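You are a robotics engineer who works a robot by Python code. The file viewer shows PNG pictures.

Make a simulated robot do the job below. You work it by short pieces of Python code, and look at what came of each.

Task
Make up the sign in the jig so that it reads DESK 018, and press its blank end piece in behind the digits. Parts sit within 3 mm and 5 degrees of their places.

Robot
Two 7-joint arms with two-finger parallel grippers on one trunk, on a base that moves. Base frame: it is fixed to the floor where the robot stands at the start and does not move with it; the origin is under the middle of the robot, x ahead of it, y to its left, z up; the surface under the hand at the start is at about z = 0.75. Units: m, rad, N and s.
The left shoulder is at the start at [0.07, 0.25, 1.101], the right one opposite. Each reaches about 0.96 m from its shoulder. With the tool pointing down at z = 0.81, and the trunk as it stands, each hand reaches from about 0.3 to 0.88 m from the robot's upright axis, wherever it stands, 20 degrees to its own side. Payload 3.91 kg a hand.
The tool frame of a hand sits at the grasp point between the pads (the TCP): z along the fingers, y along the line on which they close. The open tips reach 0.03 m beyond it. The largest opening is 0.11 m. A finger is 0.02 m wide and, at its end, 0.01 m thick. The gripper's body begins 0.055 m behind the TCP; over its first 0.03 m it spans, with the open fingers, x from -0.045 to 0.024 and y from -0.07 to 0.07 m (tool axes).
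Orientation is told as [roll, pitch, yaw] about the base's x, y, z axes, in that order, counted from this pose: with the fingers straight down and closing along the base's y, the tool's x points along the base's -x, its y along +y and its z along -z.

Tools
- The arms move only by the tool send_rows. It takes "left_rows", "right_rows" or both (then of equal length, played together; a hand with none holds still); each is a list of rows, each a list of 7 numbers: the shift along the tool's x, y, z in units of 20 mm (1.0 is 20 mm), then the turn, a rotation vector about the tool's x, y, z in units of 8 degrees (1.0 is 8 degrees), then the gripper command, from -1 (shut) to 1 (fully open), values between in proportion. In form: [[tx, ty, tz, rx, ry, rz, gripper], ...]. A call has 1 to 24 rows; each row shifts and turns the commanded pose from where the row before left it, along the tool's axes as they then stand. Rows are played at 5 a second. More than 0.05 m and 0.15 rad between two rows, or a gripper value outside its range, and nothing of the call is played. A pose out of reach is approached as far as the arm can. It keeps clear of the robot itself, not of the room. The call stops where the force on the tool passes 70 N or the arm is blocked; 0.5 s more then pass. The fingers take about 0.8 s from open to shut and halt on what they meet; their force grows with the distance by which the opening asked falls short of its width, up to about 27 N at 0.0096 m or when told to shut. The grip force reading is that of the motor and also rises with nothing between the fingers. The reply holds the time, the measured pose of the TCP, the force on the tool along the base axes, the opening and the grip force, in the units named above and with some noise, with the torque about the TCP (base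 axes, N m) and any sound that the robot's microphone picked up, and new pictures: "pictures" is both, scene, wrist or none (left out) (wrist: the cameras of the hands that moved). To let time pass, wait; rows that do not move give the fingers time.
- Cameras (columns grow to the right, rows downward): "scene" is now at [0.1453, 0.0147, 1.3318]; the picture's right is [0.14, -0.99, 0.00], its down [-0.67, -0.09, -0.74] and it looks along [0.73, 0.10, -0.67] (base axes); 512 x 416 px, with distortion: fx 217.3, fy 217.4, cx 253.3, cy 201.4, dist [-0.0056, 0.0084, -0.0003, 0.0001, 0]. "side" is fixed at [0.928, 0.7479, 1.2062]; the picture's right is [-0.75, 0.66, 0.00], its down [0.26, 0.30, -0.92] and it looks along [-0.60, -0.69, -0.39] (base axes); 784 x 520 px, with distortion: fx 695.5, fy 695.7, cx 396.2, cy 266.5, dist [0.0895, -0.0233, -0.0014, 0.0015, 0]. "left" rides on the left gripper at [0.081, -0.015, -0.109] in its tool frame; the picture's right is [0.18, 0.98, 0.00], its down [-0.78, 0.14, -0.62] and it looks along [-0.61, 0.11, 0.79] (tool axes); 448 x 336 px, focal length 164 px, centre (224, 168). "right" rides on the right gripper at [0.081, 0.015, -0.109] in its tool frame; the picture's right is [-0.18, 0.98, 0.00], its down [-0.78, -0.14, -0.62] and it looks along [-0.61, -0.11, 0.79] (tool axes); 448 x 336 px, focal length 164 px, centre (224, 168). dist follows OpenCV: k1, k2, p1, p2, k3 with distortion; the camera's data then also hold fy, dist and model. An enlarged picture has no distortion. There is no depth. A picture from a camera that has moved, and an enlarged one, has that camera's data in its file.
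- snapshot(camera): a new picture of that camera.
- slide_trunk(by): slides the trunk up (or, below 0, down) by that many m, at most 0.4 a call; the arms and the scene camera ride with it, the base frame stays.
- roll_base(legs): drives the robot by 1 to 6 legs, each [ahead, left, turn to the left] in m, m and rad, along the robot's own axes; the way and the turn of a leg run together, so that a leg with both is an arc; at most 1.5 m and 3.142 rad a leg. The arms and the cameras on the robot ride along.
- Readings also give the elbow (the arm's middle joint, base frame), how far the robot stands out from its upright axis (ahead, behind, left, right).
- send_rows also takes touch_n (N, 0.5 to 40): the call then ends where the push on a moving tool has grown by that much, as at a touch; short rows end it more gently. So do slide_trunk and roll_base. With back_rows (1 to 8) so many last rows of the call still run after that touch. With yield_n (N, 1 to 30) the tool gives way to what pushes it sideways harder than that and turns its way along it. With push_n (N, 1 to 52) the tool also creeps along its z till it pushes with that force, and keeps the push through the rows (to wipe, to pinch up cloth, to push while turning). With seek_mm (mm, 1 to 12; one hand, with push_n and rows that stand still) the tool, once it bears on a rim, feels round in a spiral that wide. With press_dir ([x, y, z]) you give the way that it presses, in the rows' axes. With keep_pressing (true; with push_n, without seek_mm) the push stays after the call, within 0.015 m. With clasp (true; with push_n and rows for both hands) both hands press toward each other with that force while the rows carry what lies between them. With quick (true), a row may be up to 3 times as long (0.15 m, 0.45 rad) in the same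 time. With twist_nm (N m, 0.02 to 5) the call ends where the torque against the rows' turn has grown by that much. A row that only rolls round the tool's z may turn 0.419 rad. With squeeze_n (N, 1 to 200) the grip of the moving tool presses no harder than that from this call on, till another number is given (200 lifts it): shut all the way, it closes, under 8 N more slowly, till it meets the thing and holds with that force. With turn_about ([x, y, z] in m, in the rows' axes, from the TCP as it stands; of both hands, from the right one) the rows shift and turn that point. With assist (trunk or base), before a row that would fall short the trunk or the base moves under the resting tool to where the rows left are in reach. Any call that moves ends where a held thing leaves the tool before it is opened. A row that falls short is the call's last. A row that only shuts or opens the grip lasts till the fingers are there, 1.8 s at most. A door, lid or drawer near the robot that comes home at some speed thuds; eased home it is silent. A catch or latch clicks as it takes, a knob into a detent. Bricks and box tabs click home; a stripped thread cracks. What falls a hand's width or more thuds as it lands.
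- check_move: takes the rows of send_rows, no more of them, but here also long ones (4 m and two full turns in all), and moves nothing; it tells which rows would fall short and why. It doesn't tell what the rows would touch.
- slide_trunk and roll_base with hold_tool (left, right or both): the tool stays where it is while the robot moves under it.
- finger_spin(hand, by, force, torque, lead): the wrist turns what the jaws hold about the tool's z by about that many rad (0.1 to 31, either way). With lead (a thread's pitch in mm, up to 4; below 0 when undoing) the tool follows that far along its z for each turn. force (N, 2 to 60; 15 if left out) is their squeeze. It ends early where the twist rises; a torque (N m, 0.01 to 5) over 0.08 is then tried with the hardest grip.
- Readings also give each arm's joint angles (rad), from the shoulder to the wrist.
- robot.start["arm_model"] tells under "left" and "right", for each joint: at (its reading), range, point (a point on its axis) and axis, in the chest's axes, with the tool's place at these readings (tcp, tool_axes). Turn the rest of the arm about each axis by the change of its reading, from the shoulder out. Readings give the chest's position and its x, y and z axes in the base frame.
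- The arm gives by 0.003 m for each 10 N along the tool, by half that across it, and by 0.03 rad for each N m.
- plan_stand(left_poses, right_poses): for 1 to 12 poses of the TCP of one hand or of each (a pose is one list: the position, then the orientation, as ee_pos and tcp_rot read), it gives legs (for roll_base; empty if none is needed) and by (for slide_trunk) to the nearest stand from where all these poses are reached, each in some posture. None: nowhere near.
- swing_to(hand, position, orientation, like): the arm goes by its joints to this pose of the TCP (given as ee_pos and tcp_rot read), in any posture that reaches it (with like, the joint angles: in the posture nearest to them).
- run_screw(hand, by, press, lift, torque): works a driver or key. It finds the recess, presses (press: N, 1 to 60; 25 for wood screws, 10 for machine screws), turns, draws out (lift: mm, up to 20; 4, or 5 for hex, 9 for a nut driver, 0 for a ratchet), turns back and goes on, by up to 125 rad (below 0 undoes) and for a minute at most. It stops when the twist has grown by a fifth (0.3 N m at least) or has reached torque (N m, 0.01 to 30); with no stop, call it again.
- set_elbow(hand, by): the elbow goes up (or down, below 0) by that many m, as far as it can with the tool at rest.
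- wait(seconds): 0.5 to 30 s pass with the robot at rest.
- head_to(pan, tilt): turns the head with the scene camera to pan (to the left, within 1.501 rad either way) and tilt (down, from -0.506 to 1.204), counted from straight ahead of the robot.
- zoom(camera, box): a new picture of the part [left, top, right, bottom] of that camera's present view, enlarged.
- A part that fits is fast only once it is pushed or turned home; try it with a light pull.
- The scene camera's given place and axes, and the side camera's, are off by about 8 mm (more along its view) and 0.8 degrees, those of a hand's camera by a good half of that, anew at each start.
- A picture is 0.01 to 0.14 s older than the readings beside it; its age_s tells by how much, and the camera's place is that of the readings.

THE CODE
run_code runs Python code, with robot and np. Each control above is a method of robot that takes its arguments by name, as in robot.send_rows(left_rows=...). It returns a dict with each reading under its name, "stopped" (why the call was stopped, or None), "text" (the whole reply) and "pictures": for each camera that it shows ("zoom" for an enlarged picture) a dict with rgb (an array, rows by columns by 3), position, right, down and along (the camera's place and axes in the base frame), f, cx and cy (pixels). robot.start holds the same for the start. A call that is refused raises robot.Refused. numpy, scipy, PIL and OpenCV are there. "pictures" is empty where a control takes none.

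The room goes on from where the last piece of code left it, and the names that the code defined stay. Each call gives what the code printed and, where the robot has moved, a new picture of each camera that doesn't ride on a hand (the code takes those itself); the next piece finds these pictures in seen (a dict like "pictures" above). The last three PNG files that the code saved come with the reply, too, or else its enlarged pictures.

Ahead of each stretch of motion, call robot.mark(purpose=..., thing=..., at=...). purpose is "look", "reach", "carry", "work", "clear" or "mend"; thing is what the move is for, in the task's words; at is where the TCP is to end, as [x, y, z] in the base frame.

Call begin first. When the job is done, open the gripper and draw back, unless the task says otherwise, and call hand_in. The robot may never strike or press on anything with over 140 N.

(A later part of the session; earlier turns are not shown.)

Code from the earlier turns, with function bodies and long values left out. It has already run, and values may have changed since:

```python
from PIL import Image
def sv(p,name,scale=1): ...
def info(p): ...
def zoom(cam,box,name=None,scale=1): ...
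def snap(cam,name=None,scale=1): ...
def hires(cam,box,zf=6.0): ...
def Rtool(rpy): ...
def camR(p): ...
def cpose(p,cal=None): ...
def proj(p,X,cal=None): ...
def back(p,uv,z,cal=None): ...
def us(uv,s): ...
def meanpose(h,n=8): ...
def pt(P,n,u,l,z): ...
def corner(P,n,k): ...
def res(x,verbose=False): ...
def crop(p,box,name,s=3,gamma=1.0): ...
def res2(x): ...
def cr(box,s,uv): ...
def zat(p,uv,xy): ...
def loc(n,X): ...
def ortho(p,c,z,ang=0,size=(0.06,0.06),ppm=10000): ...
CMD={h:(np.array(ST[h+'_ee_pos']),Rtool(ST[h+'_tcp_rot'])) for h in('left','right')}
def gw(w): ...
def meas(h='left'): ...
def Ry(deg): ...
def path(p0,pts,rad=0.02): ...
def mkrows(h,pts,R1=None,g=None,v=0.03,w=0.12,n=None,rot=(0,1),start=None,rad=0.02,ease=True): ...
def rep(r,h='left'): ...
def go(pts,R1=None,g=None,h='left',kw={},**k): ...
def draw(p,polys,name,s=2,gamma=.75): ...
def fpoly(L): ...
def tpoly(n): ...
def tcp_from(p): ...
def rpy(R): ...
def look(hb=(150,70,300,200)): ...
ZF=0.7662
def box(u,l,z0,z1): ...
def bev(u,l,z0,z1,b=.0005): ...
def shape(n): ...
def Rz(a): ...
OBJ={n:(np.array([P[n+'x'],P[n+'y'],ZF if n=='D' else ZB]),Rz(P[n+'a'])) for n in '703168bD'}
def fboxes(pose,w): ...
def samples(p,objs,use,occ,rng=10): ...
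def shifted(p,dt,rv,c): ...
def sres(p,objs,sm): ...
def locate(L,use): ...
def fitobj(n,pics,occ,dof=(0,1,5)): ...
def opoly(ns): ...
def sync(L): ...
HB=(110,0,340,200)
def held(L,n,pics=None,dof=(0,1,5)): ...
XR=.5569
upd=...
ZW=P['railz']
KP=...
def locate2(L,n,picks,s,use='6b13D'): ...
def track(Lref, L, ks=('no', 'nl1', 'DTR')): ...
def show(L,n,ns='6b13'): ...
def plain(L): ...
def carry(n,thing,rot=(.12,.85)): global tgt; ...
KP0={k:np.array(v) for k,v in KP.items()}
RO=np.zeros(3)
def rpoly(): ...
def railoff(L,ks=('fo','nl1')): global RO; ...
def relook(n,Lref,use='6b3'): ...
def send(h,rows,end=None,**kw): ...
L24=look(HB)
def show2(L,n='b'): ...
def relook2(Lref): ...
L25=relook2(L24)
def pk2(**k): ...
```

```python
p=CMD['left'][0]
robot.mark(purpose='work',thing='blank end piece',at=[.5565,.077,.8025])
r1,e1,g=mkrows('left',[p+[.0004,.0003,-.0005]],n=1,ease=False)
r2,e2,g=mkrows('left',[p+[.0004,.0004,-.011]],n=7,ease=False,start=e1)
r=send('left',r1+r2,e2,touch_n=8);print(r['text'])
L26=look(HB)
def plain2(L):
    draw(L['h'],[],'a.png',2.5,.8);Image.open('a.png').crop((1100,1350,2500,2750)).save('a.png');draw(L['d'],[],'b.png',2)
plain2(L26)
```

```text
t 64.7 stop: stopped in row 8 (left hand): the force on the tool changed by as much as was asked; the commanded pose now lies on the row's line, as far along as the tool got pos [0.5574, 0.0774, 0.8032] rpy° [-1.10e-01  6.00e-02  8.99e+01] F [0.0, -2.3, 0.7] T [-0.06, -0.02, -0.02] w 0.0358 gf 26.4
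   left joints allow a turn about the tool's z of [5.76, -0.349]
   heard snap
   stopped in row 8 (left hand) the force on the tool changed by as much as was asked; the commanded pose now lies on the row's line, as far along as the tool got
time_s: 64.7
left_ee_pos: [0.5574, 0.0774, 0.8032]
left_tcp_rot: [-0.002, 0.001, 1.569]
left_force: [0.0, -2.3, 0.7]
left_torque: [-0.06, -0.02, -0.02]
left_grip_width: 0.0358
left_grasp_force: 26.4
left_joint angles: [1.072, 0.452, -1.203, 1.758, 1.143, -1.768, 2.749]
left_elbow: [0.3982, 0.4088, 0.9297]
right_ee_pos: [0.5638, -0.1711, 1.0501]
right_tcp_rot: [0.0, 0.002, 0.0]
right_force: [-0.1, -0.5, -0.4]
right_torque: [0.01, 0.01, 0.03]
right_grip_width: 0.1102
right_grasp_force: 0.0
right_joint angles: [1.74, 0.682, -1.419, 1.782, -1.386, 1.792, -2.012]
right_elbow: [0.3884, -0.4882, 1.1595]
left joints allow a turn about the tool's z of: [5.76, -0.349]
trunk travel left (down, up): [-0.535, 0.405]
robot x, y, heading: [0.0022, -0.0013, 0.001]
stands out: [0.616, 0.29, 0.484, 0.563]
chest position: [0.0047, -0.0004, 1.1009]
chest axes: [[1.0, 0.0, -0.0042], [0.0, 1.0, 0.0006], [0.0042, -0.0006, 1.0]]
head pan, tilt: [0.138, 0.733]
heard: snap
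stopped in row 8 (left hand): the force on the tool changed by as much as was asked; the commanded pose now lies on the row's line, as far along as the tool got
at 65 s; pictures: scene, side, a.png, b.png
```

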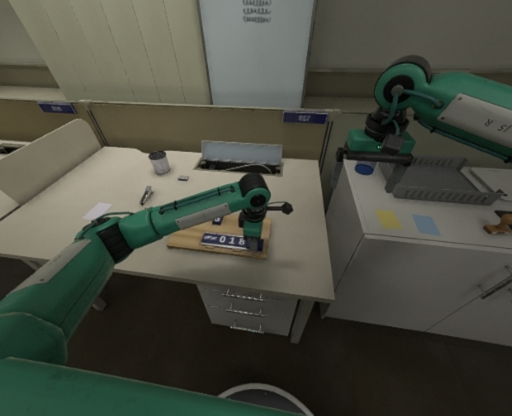

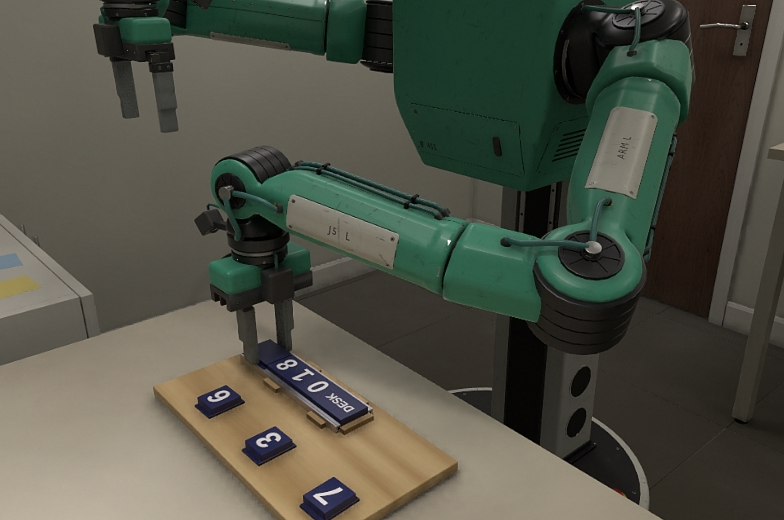

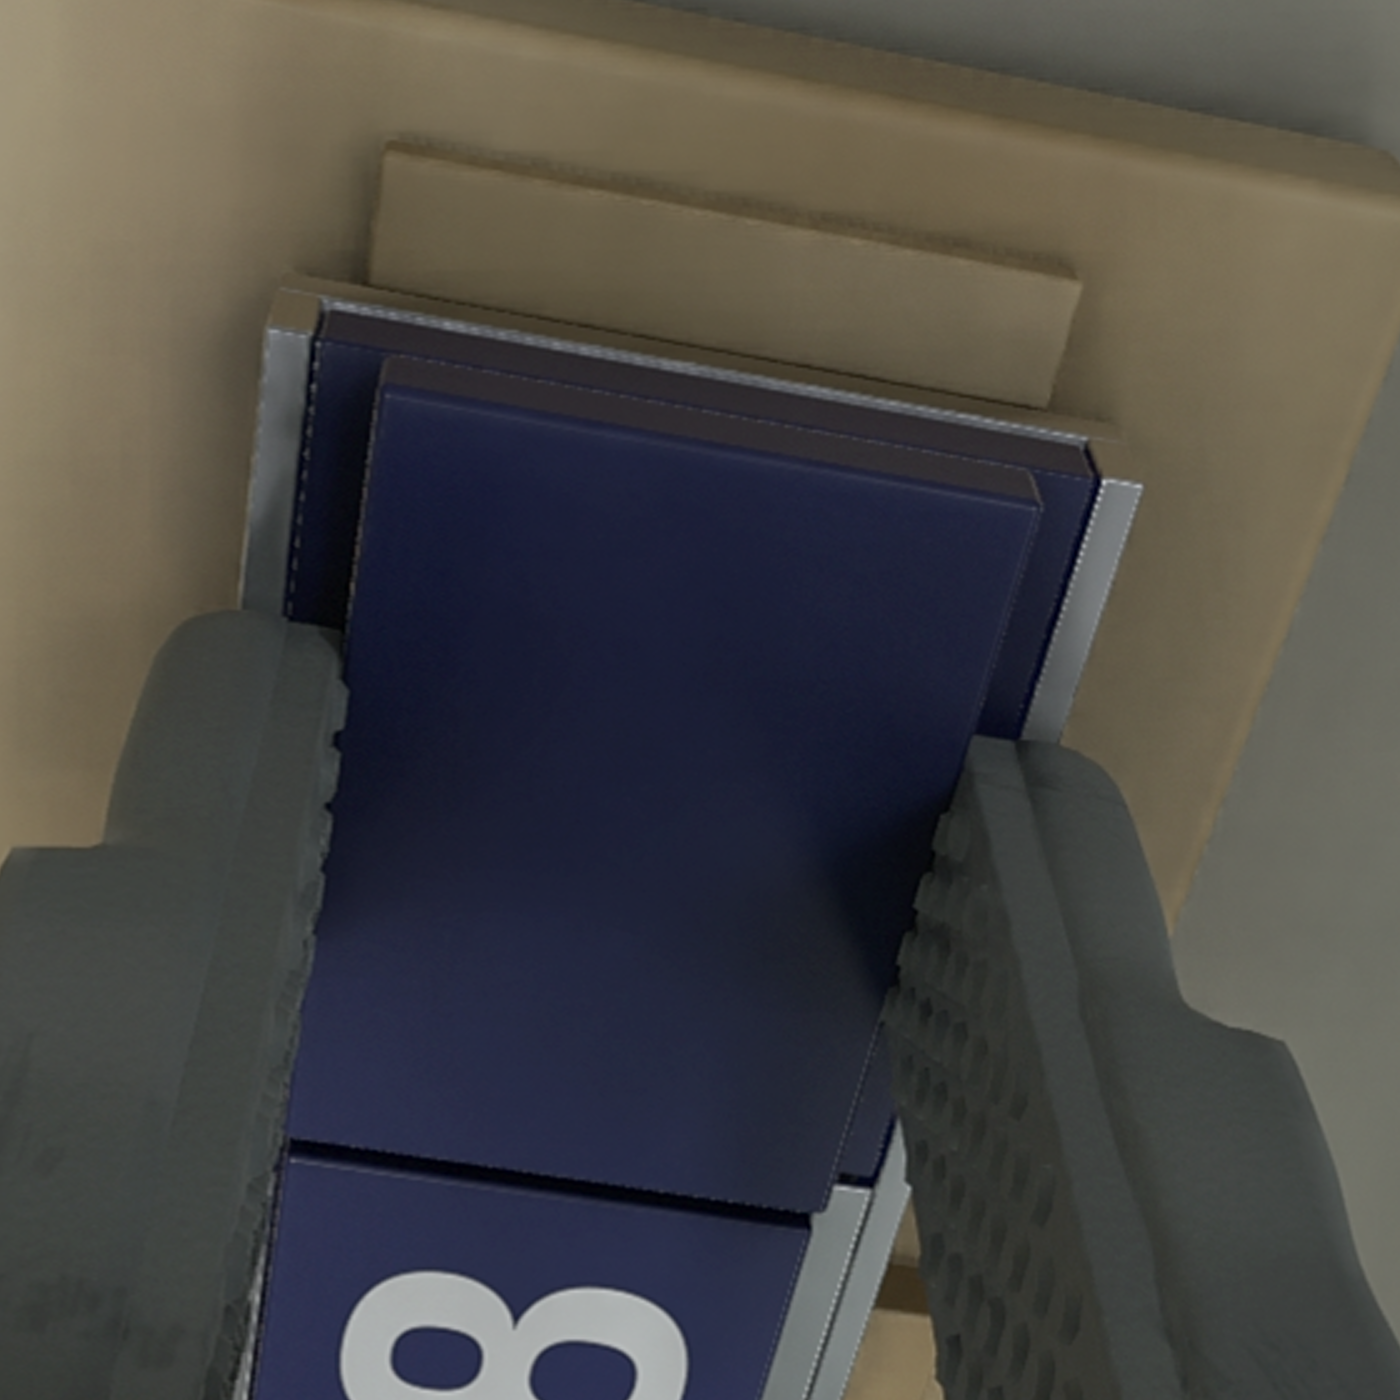

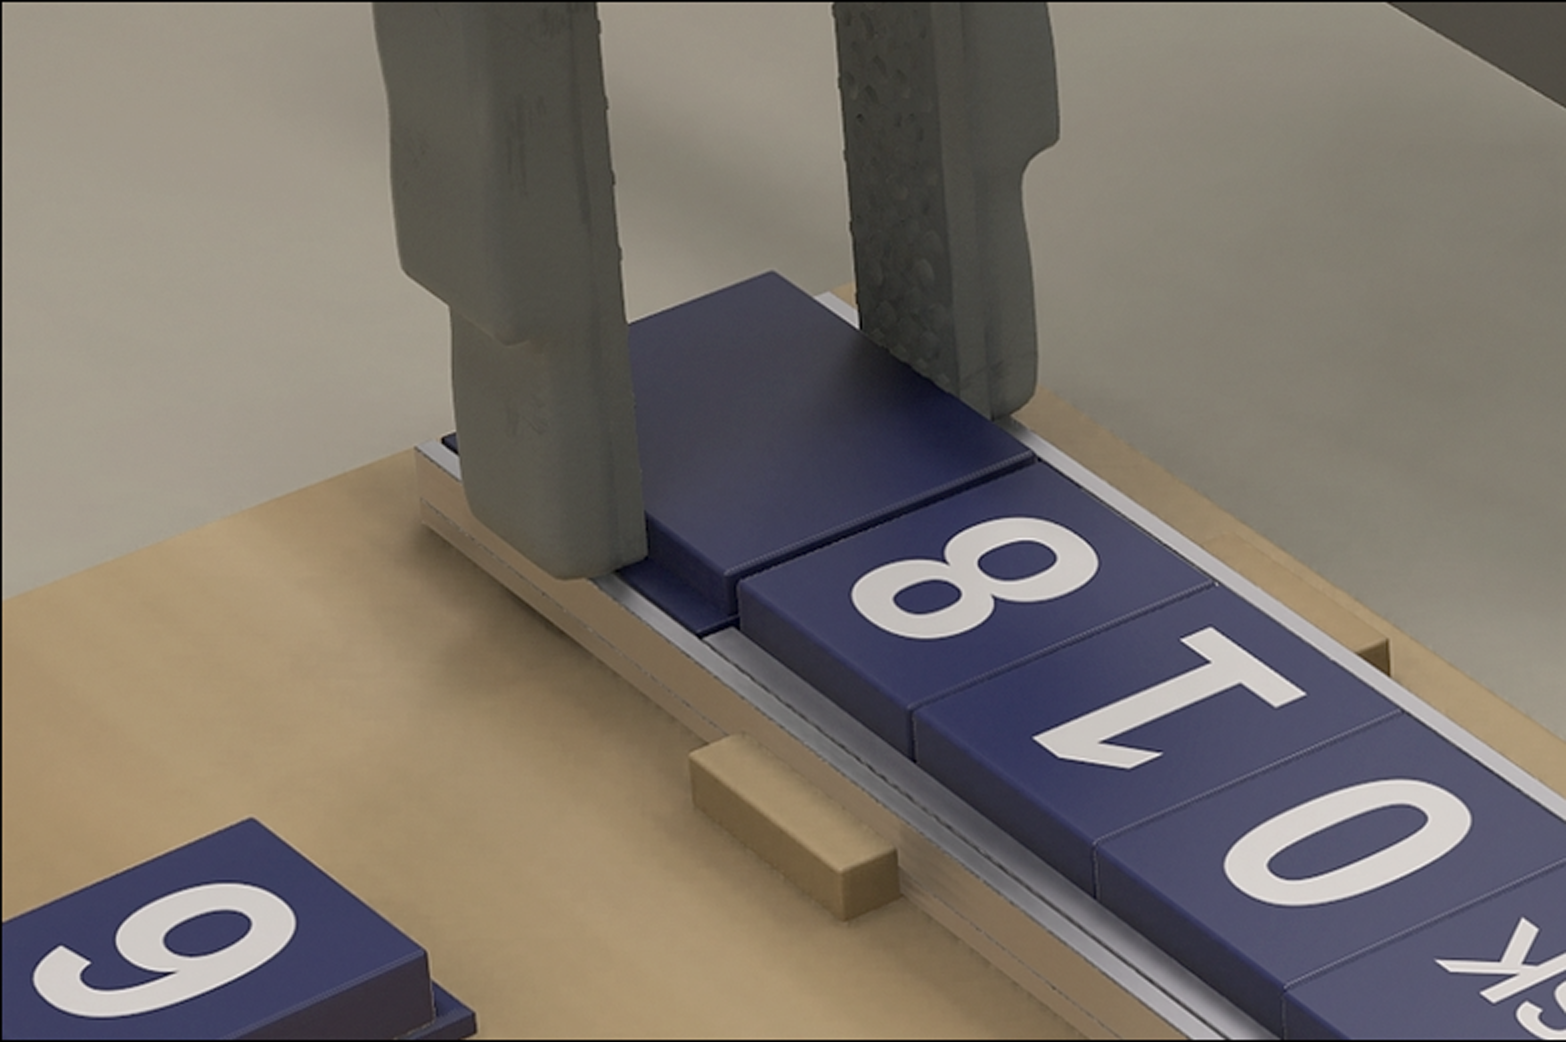

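```python
print(back(L26['d'],us((415,447),2),ZW)-KP0['fo'],back(L26['d'],us((701,638),2),ZW)-KP0['fl0'])
locate2(L26,'b',pk2(fo=(267,327),fi=(312,334),ni=(1101,479),no=(1143,485)),2.5,use='6');show2(L26)
```

```text
[-0.00050208  0.00071032  0.        ] [-0.00051845  0.00071464  0.        ]
0 0 [ 0.1  0.3 -0.4  0.6  0.4 -0.8 -0.1 -0.3] tile [0.5568 0.0762 0.7668] [ 2.900e-01 -1.000e-02  8.994e+01]
55 27 [-2.7  0.  -3.1  0.4 -2.3 -1.6 -2.8 -1.1] tile [0.5564 0.0761 0.7669] [ 3.400e-01 -5.000e-02  8.987e+01]
56 31 [-3.  -0.1 -3.4  0.3 -2.6 -1.6 -3.1 -1.2] tile [0.5564 0.0761 0.7669] [ 3.200e-01 -3.000e-02  8.986e+01]
TCP [0.5562 0.0769 0.8032] [ 1.000e-02 -1.100e-01  8.987e+01] cmd [0.5573 0.0779 0.8029]
off mm [-0.32 -0.48  0.69]
at 65 s; pictures: a.png, b.png
```

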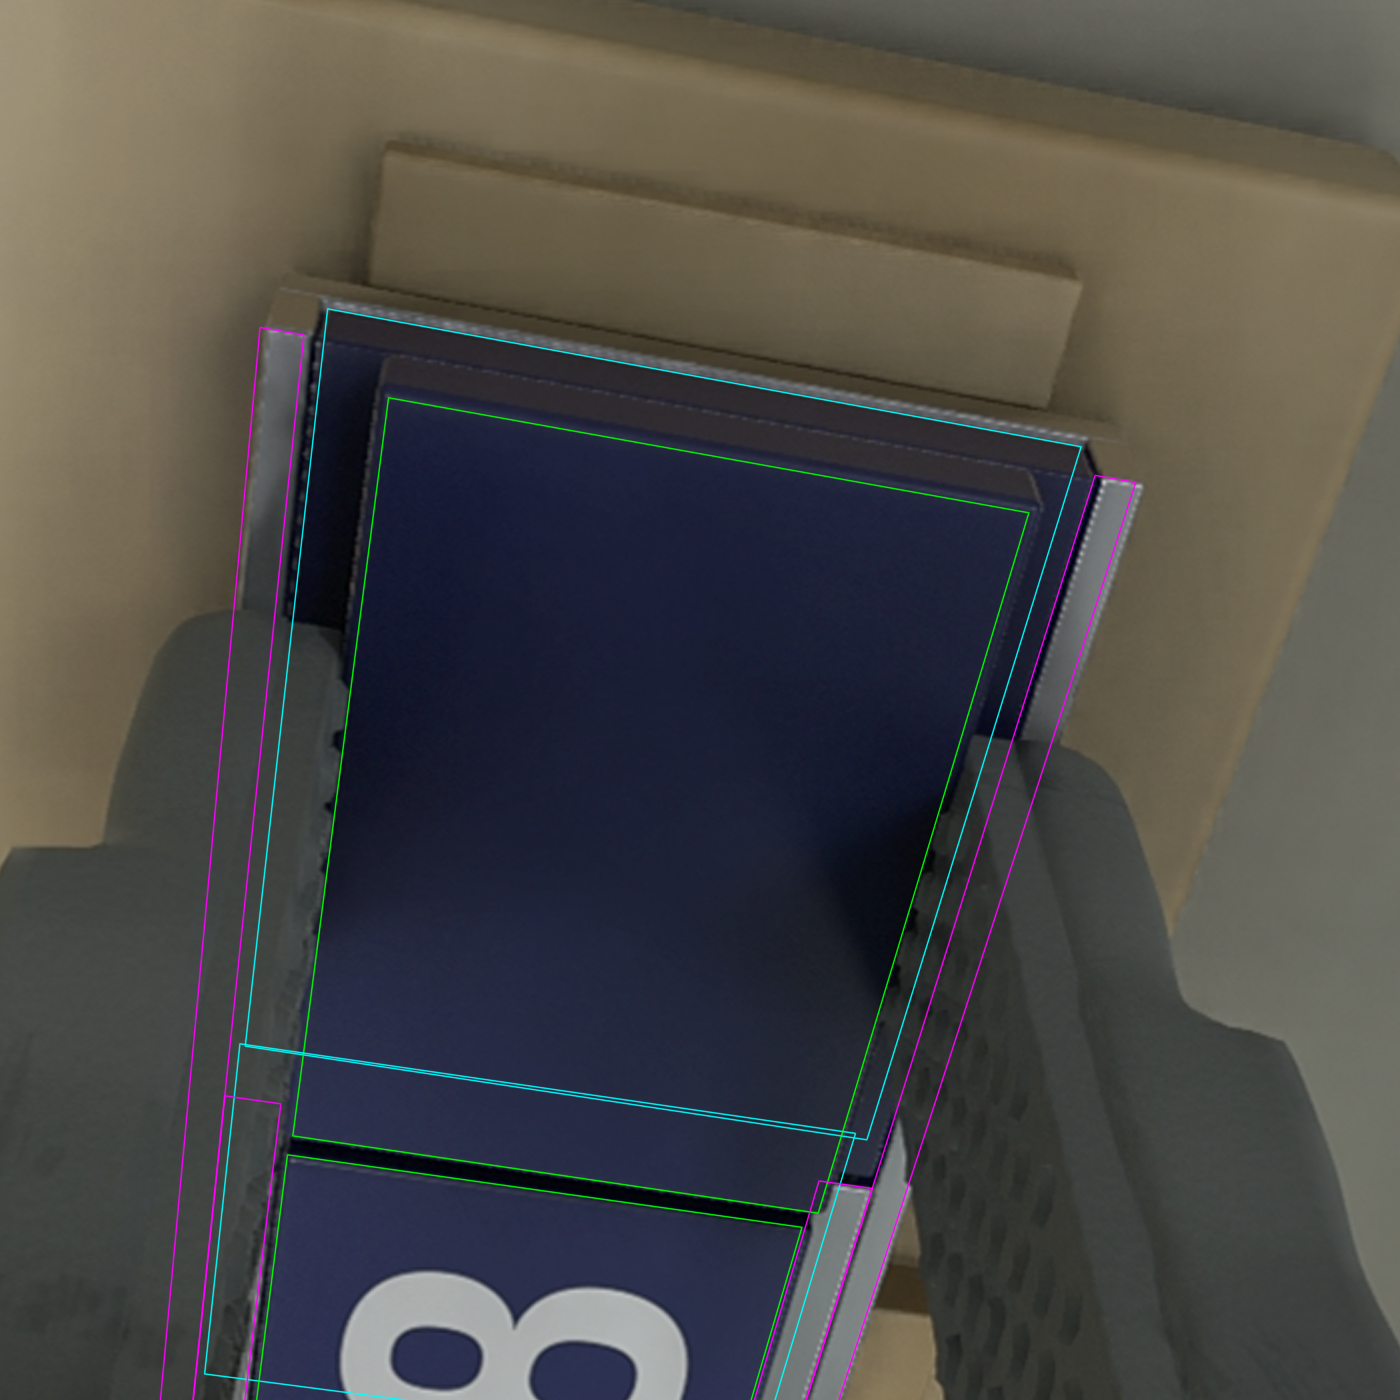

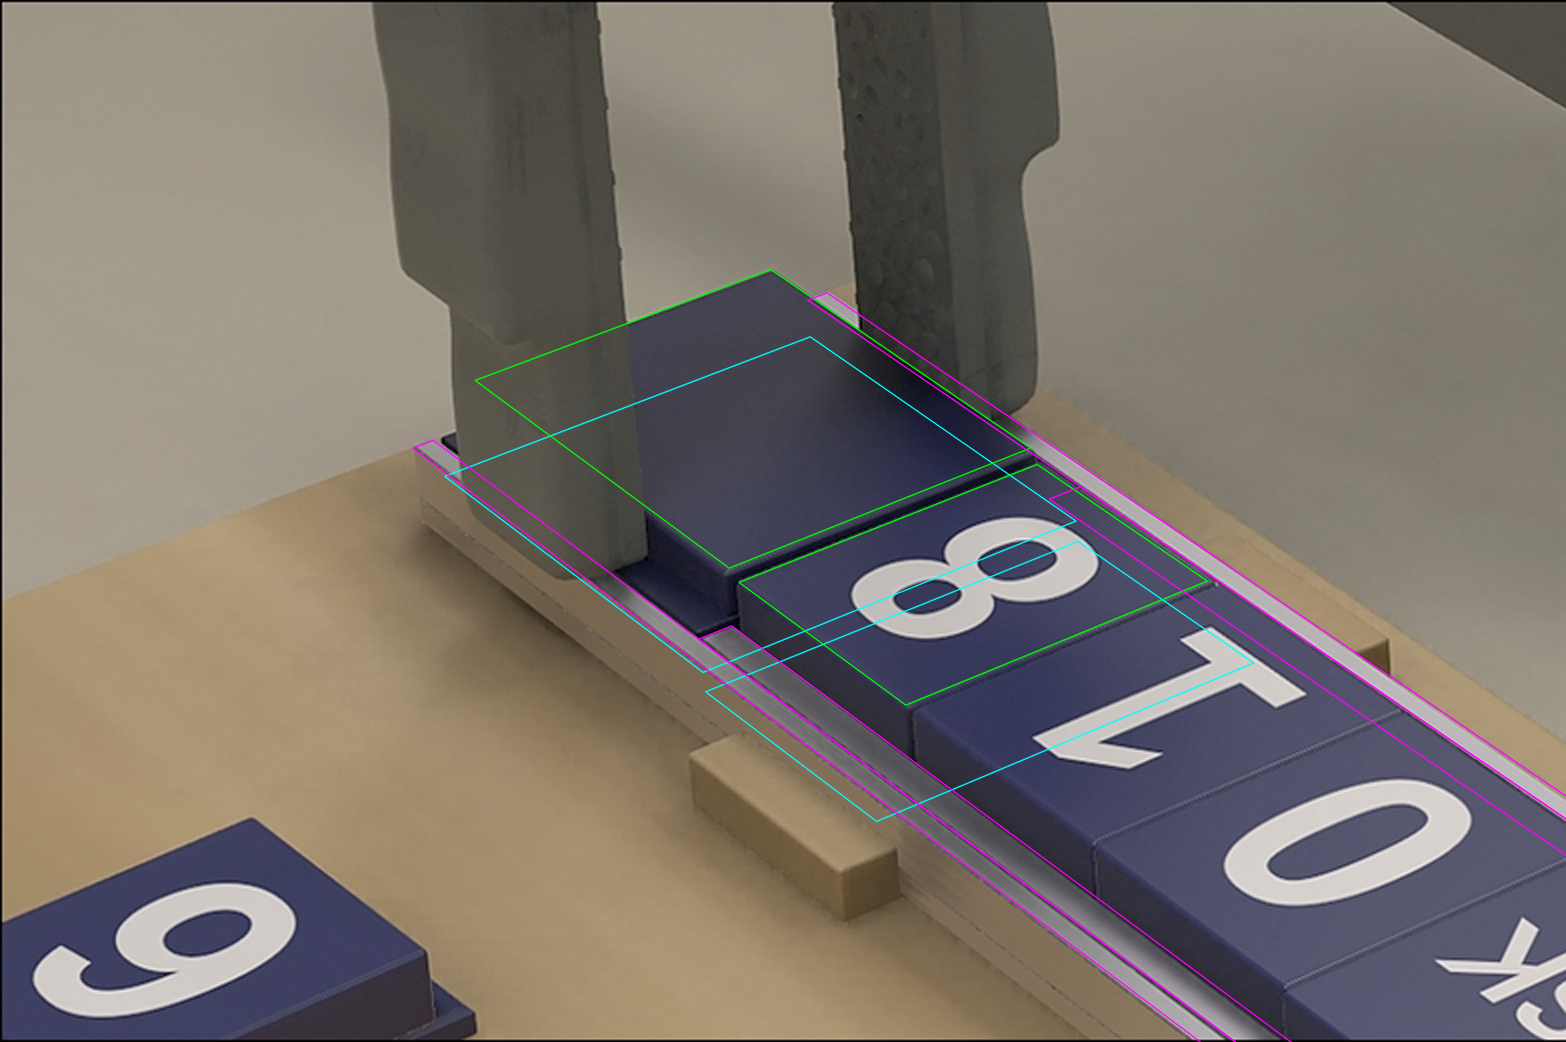

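```python
p=CMD['left'][0]
r=go([p+[0,0,-.009]],n=6,ease=False,kw=dict(touch_n=20))
L27=look(HB);plain2(L27)
```

```text
t 66.7 stop: stopped in row 6 (left hand): the force on the tool changed by as much as was asked; the commanded pose now lies on the row's line, as far along as the tool got pos [0.5572, 0.0775, 0.8028] rpy° [-0.11 -0.17 90.01] F [-3.3, 0.8, 2.2] T [-0.02, 0.02, 0.1] w 0.0358 gf 27.1
   left joints allow a turn about the tool's z of [5.76, -0.349]
   stopped in row 6 (left hand) the force on the tool changed by as much as was asked; the commanded pose now lies on the row's line, as far along as the tool got
at 67 s; pictures: scene, side, a.png, b.png
```

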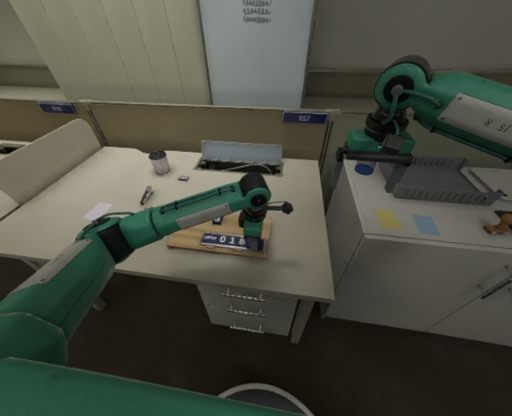

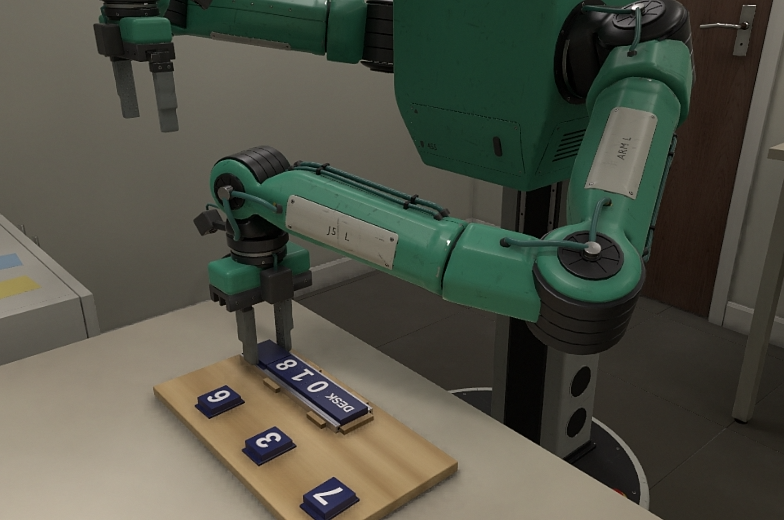

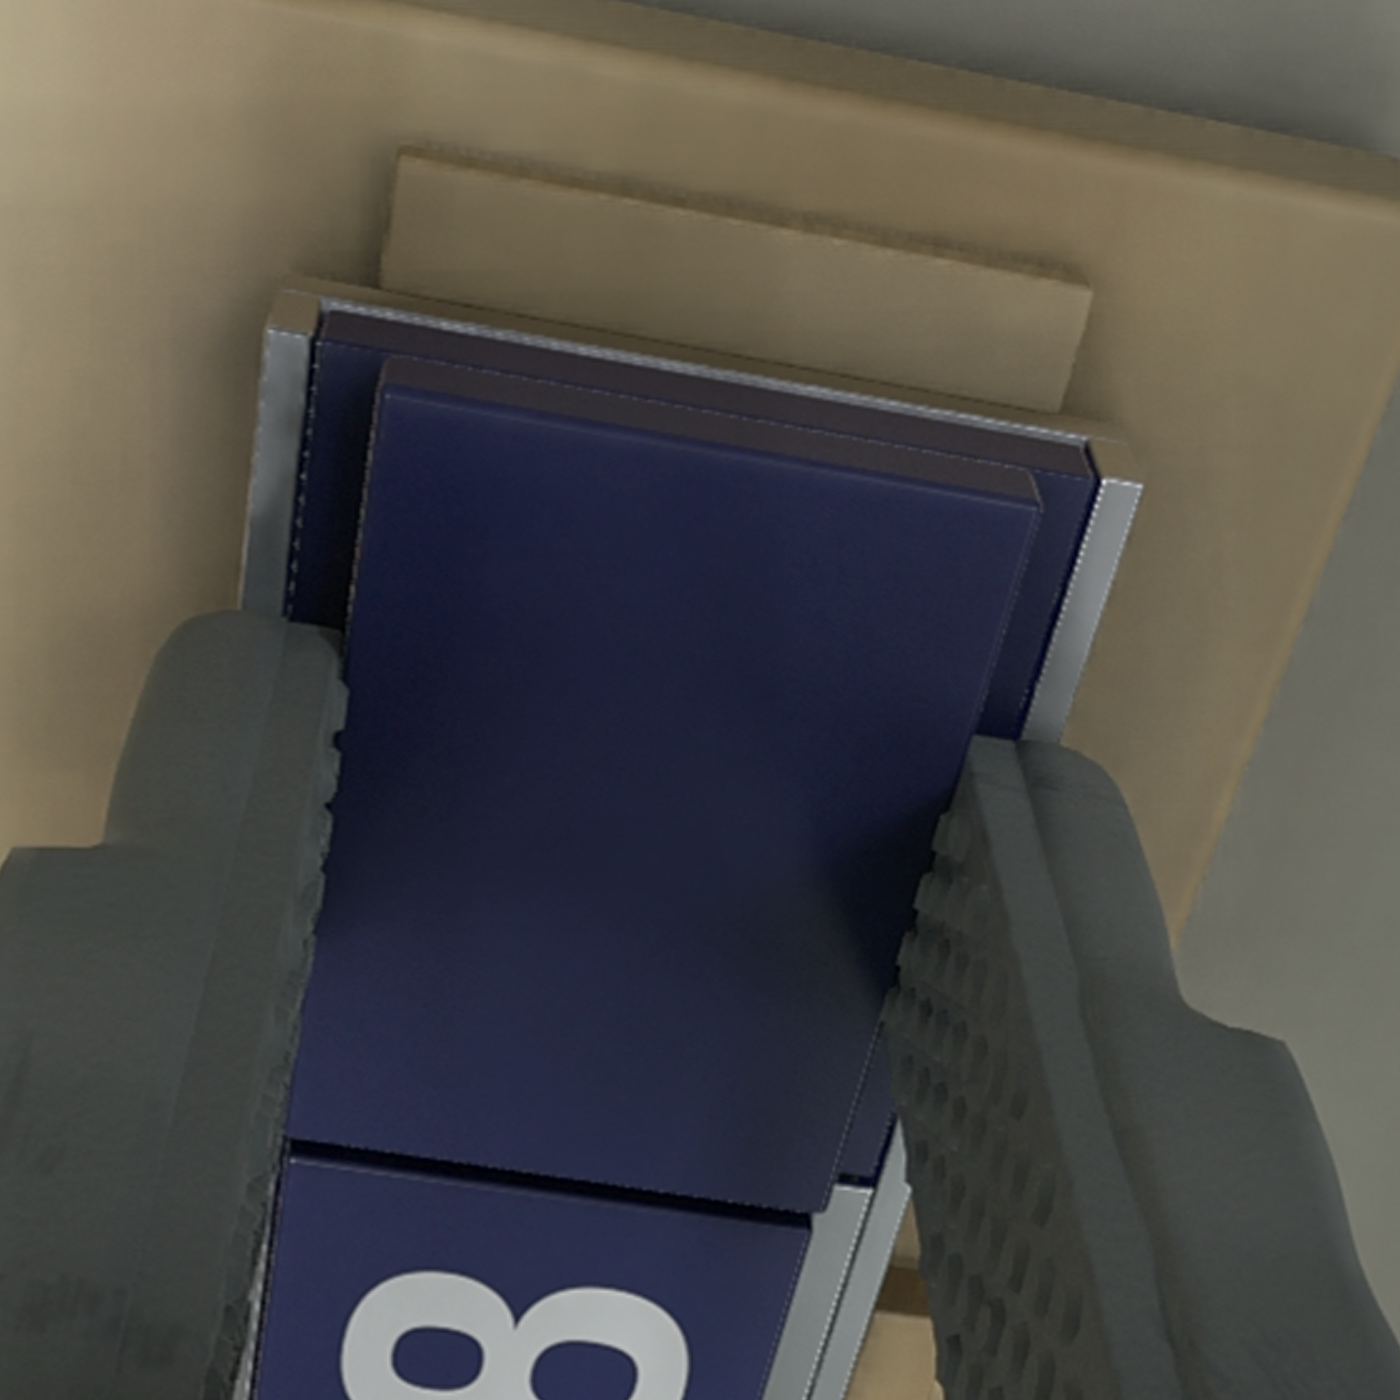

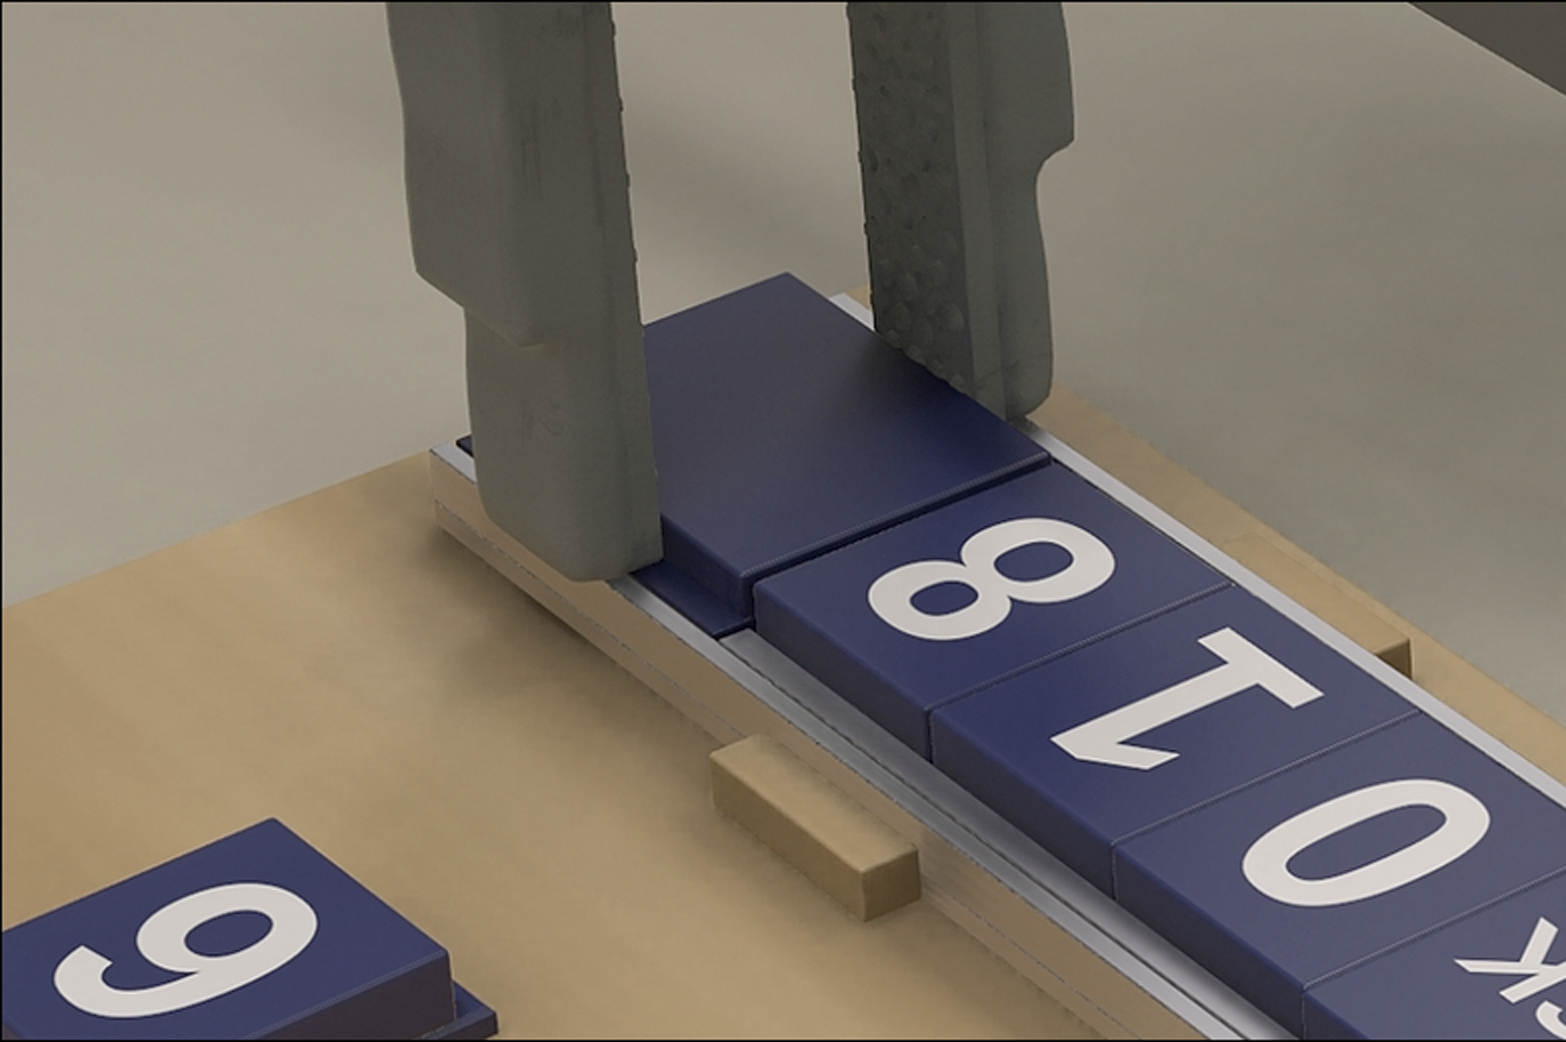

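```python
pH=CMD['left'][0].copy()
robot.mark(purpose='work',thing='blank end piece',at=(pH+[0,0,.0025]).tolist())
r=go([pH+[-.0003,0,.003]],n=3,ease=False,kw=dict(touch_n=5))
L28=look(HB);plain2(L28)
```

```text
t 67.8 stop: None pos [0.5563, 0.0765, 0.8031] rpy° [ 0.    0.34 90.01] F [-0.2, -1.8, -1.0] T [-0.17, 0.01, -0.02] w 0.0358 gf 27.6
   left joints allow a turn about the tool's z of [5.76, -0.349]
at 68 s; pictures: scene, side, a.png, b.png
```

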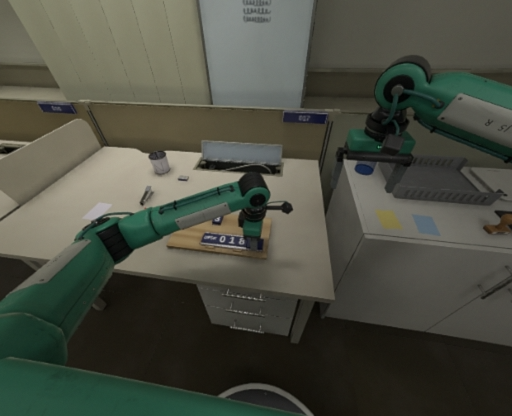

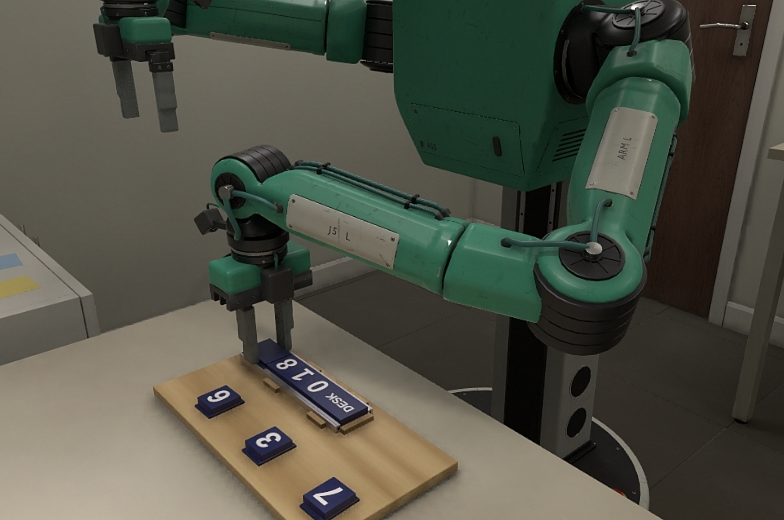

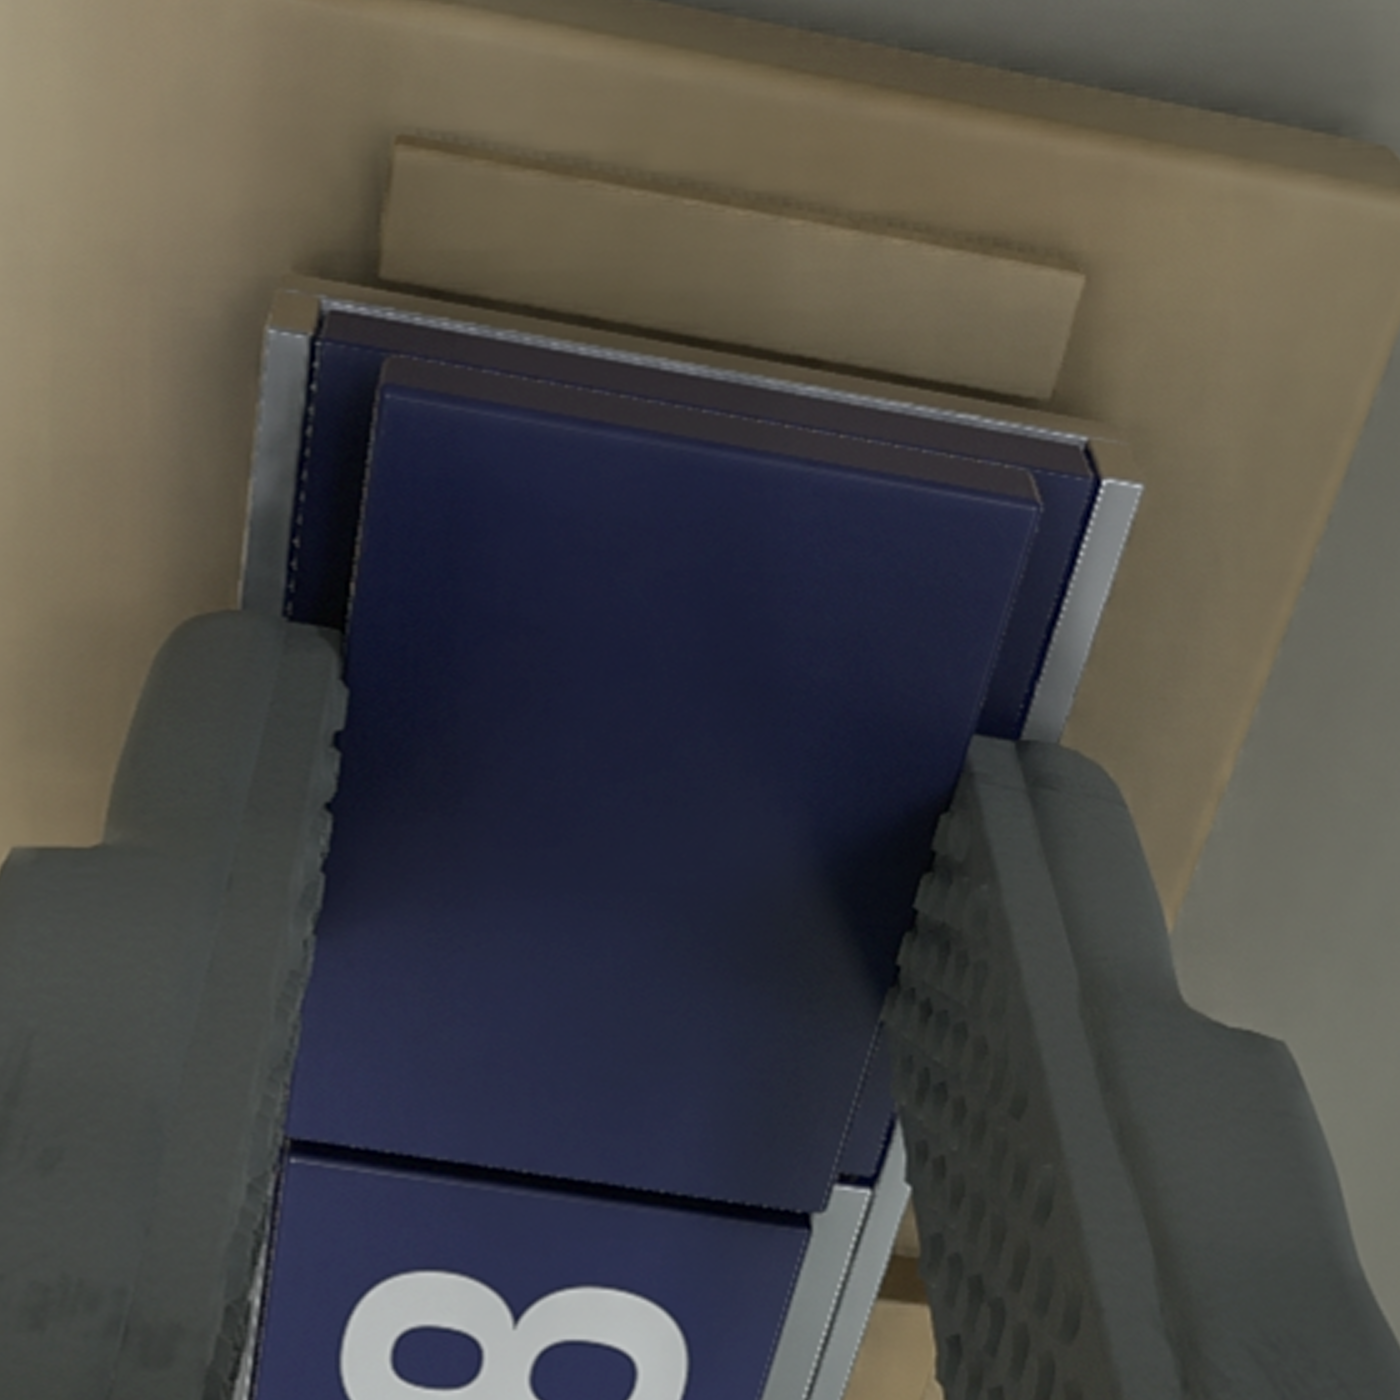

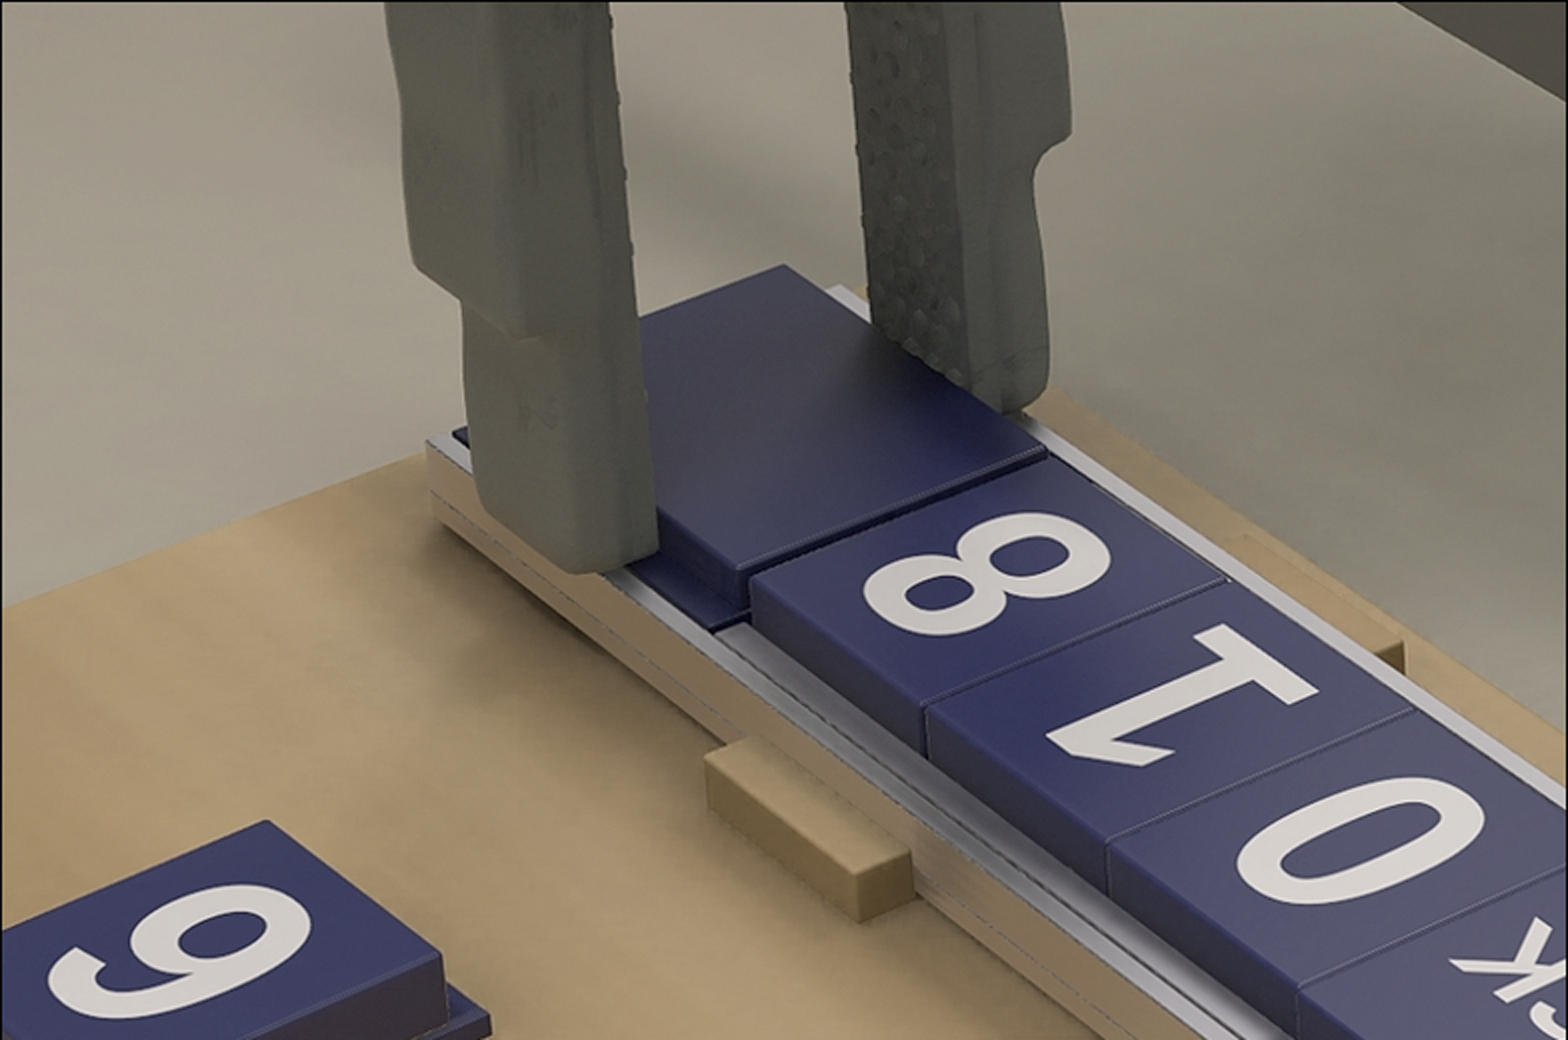

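```python
robot.mark(purpose='work',thing='blank end piece',at=pH.tolist())
r=go([pH+[-.0005,0,0.0002]],n=2,ease=False)
p=CMD['left'][0]; q=p+[0,.02,.13]
robot.mark(purpose='clear',thing='sign',at=q.tolist())
r=send('left',[[0,0,0,0,0,0,gw(.05)]],CMD['left'])
r=go([p+[0,0,.04],q],g=1.,v=.03)
Hd3=hires('side',[145,335,465,520]);Hs3=hires('scene',[160,200,280,268]);Hl3=hires('left',[130,60,300,200])
sv(Hd3,'a.png');sv(Hs3,'b.png',2)
im=np.vstack([ortho(h,(XR,.15),.7772,0,(.23,.07),7000) for h in(Hd3,Hl3)]);Image.fromarray(im).save('c.png')
```

```text
t 68.4 stop: None pos [0.5566, 0.0772, 0.8024] rpy° [-6.000e-02 -6.000e-02  8.995e+01] F [0.0, -2.1, -1.0] T [-0.06, -0.03, -0.03] w 0.0358 gf 27.4
   left joints allow a turn about the tool's z of [5.76, -0.349]
t 68.9 stop: None pos [0.5571, 0.0772, 0.8027] rpy° [-6.000e-02 -6.000e-02  8.995e+01] F [0.2, 0.1, 0.8] T [0.01, 0.01, -0.01] w 0.0495 gf 0.1
   left_mean force [-0.03, -0.4, -0.04]
   right_mean force [-0.31, 0.2, 0.2]
   left joints allow a turn about the tool's z of [5.76, -0.349]
t 70.5 stop: None pos [0.5575, 0.0988, 0.9346] rpy° [ 0.000e+00 -6.000e-02  9.007e+01] F [-0.2, 0.8, 0.0] T [0.02, 0.01, 0.01] w 0.1101 gf 0.1
   left joints allow a turn about the tool's z of [5.76, -0.175]
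at 71 s; pictures: scene, side, a.png, b.png, c.png
```

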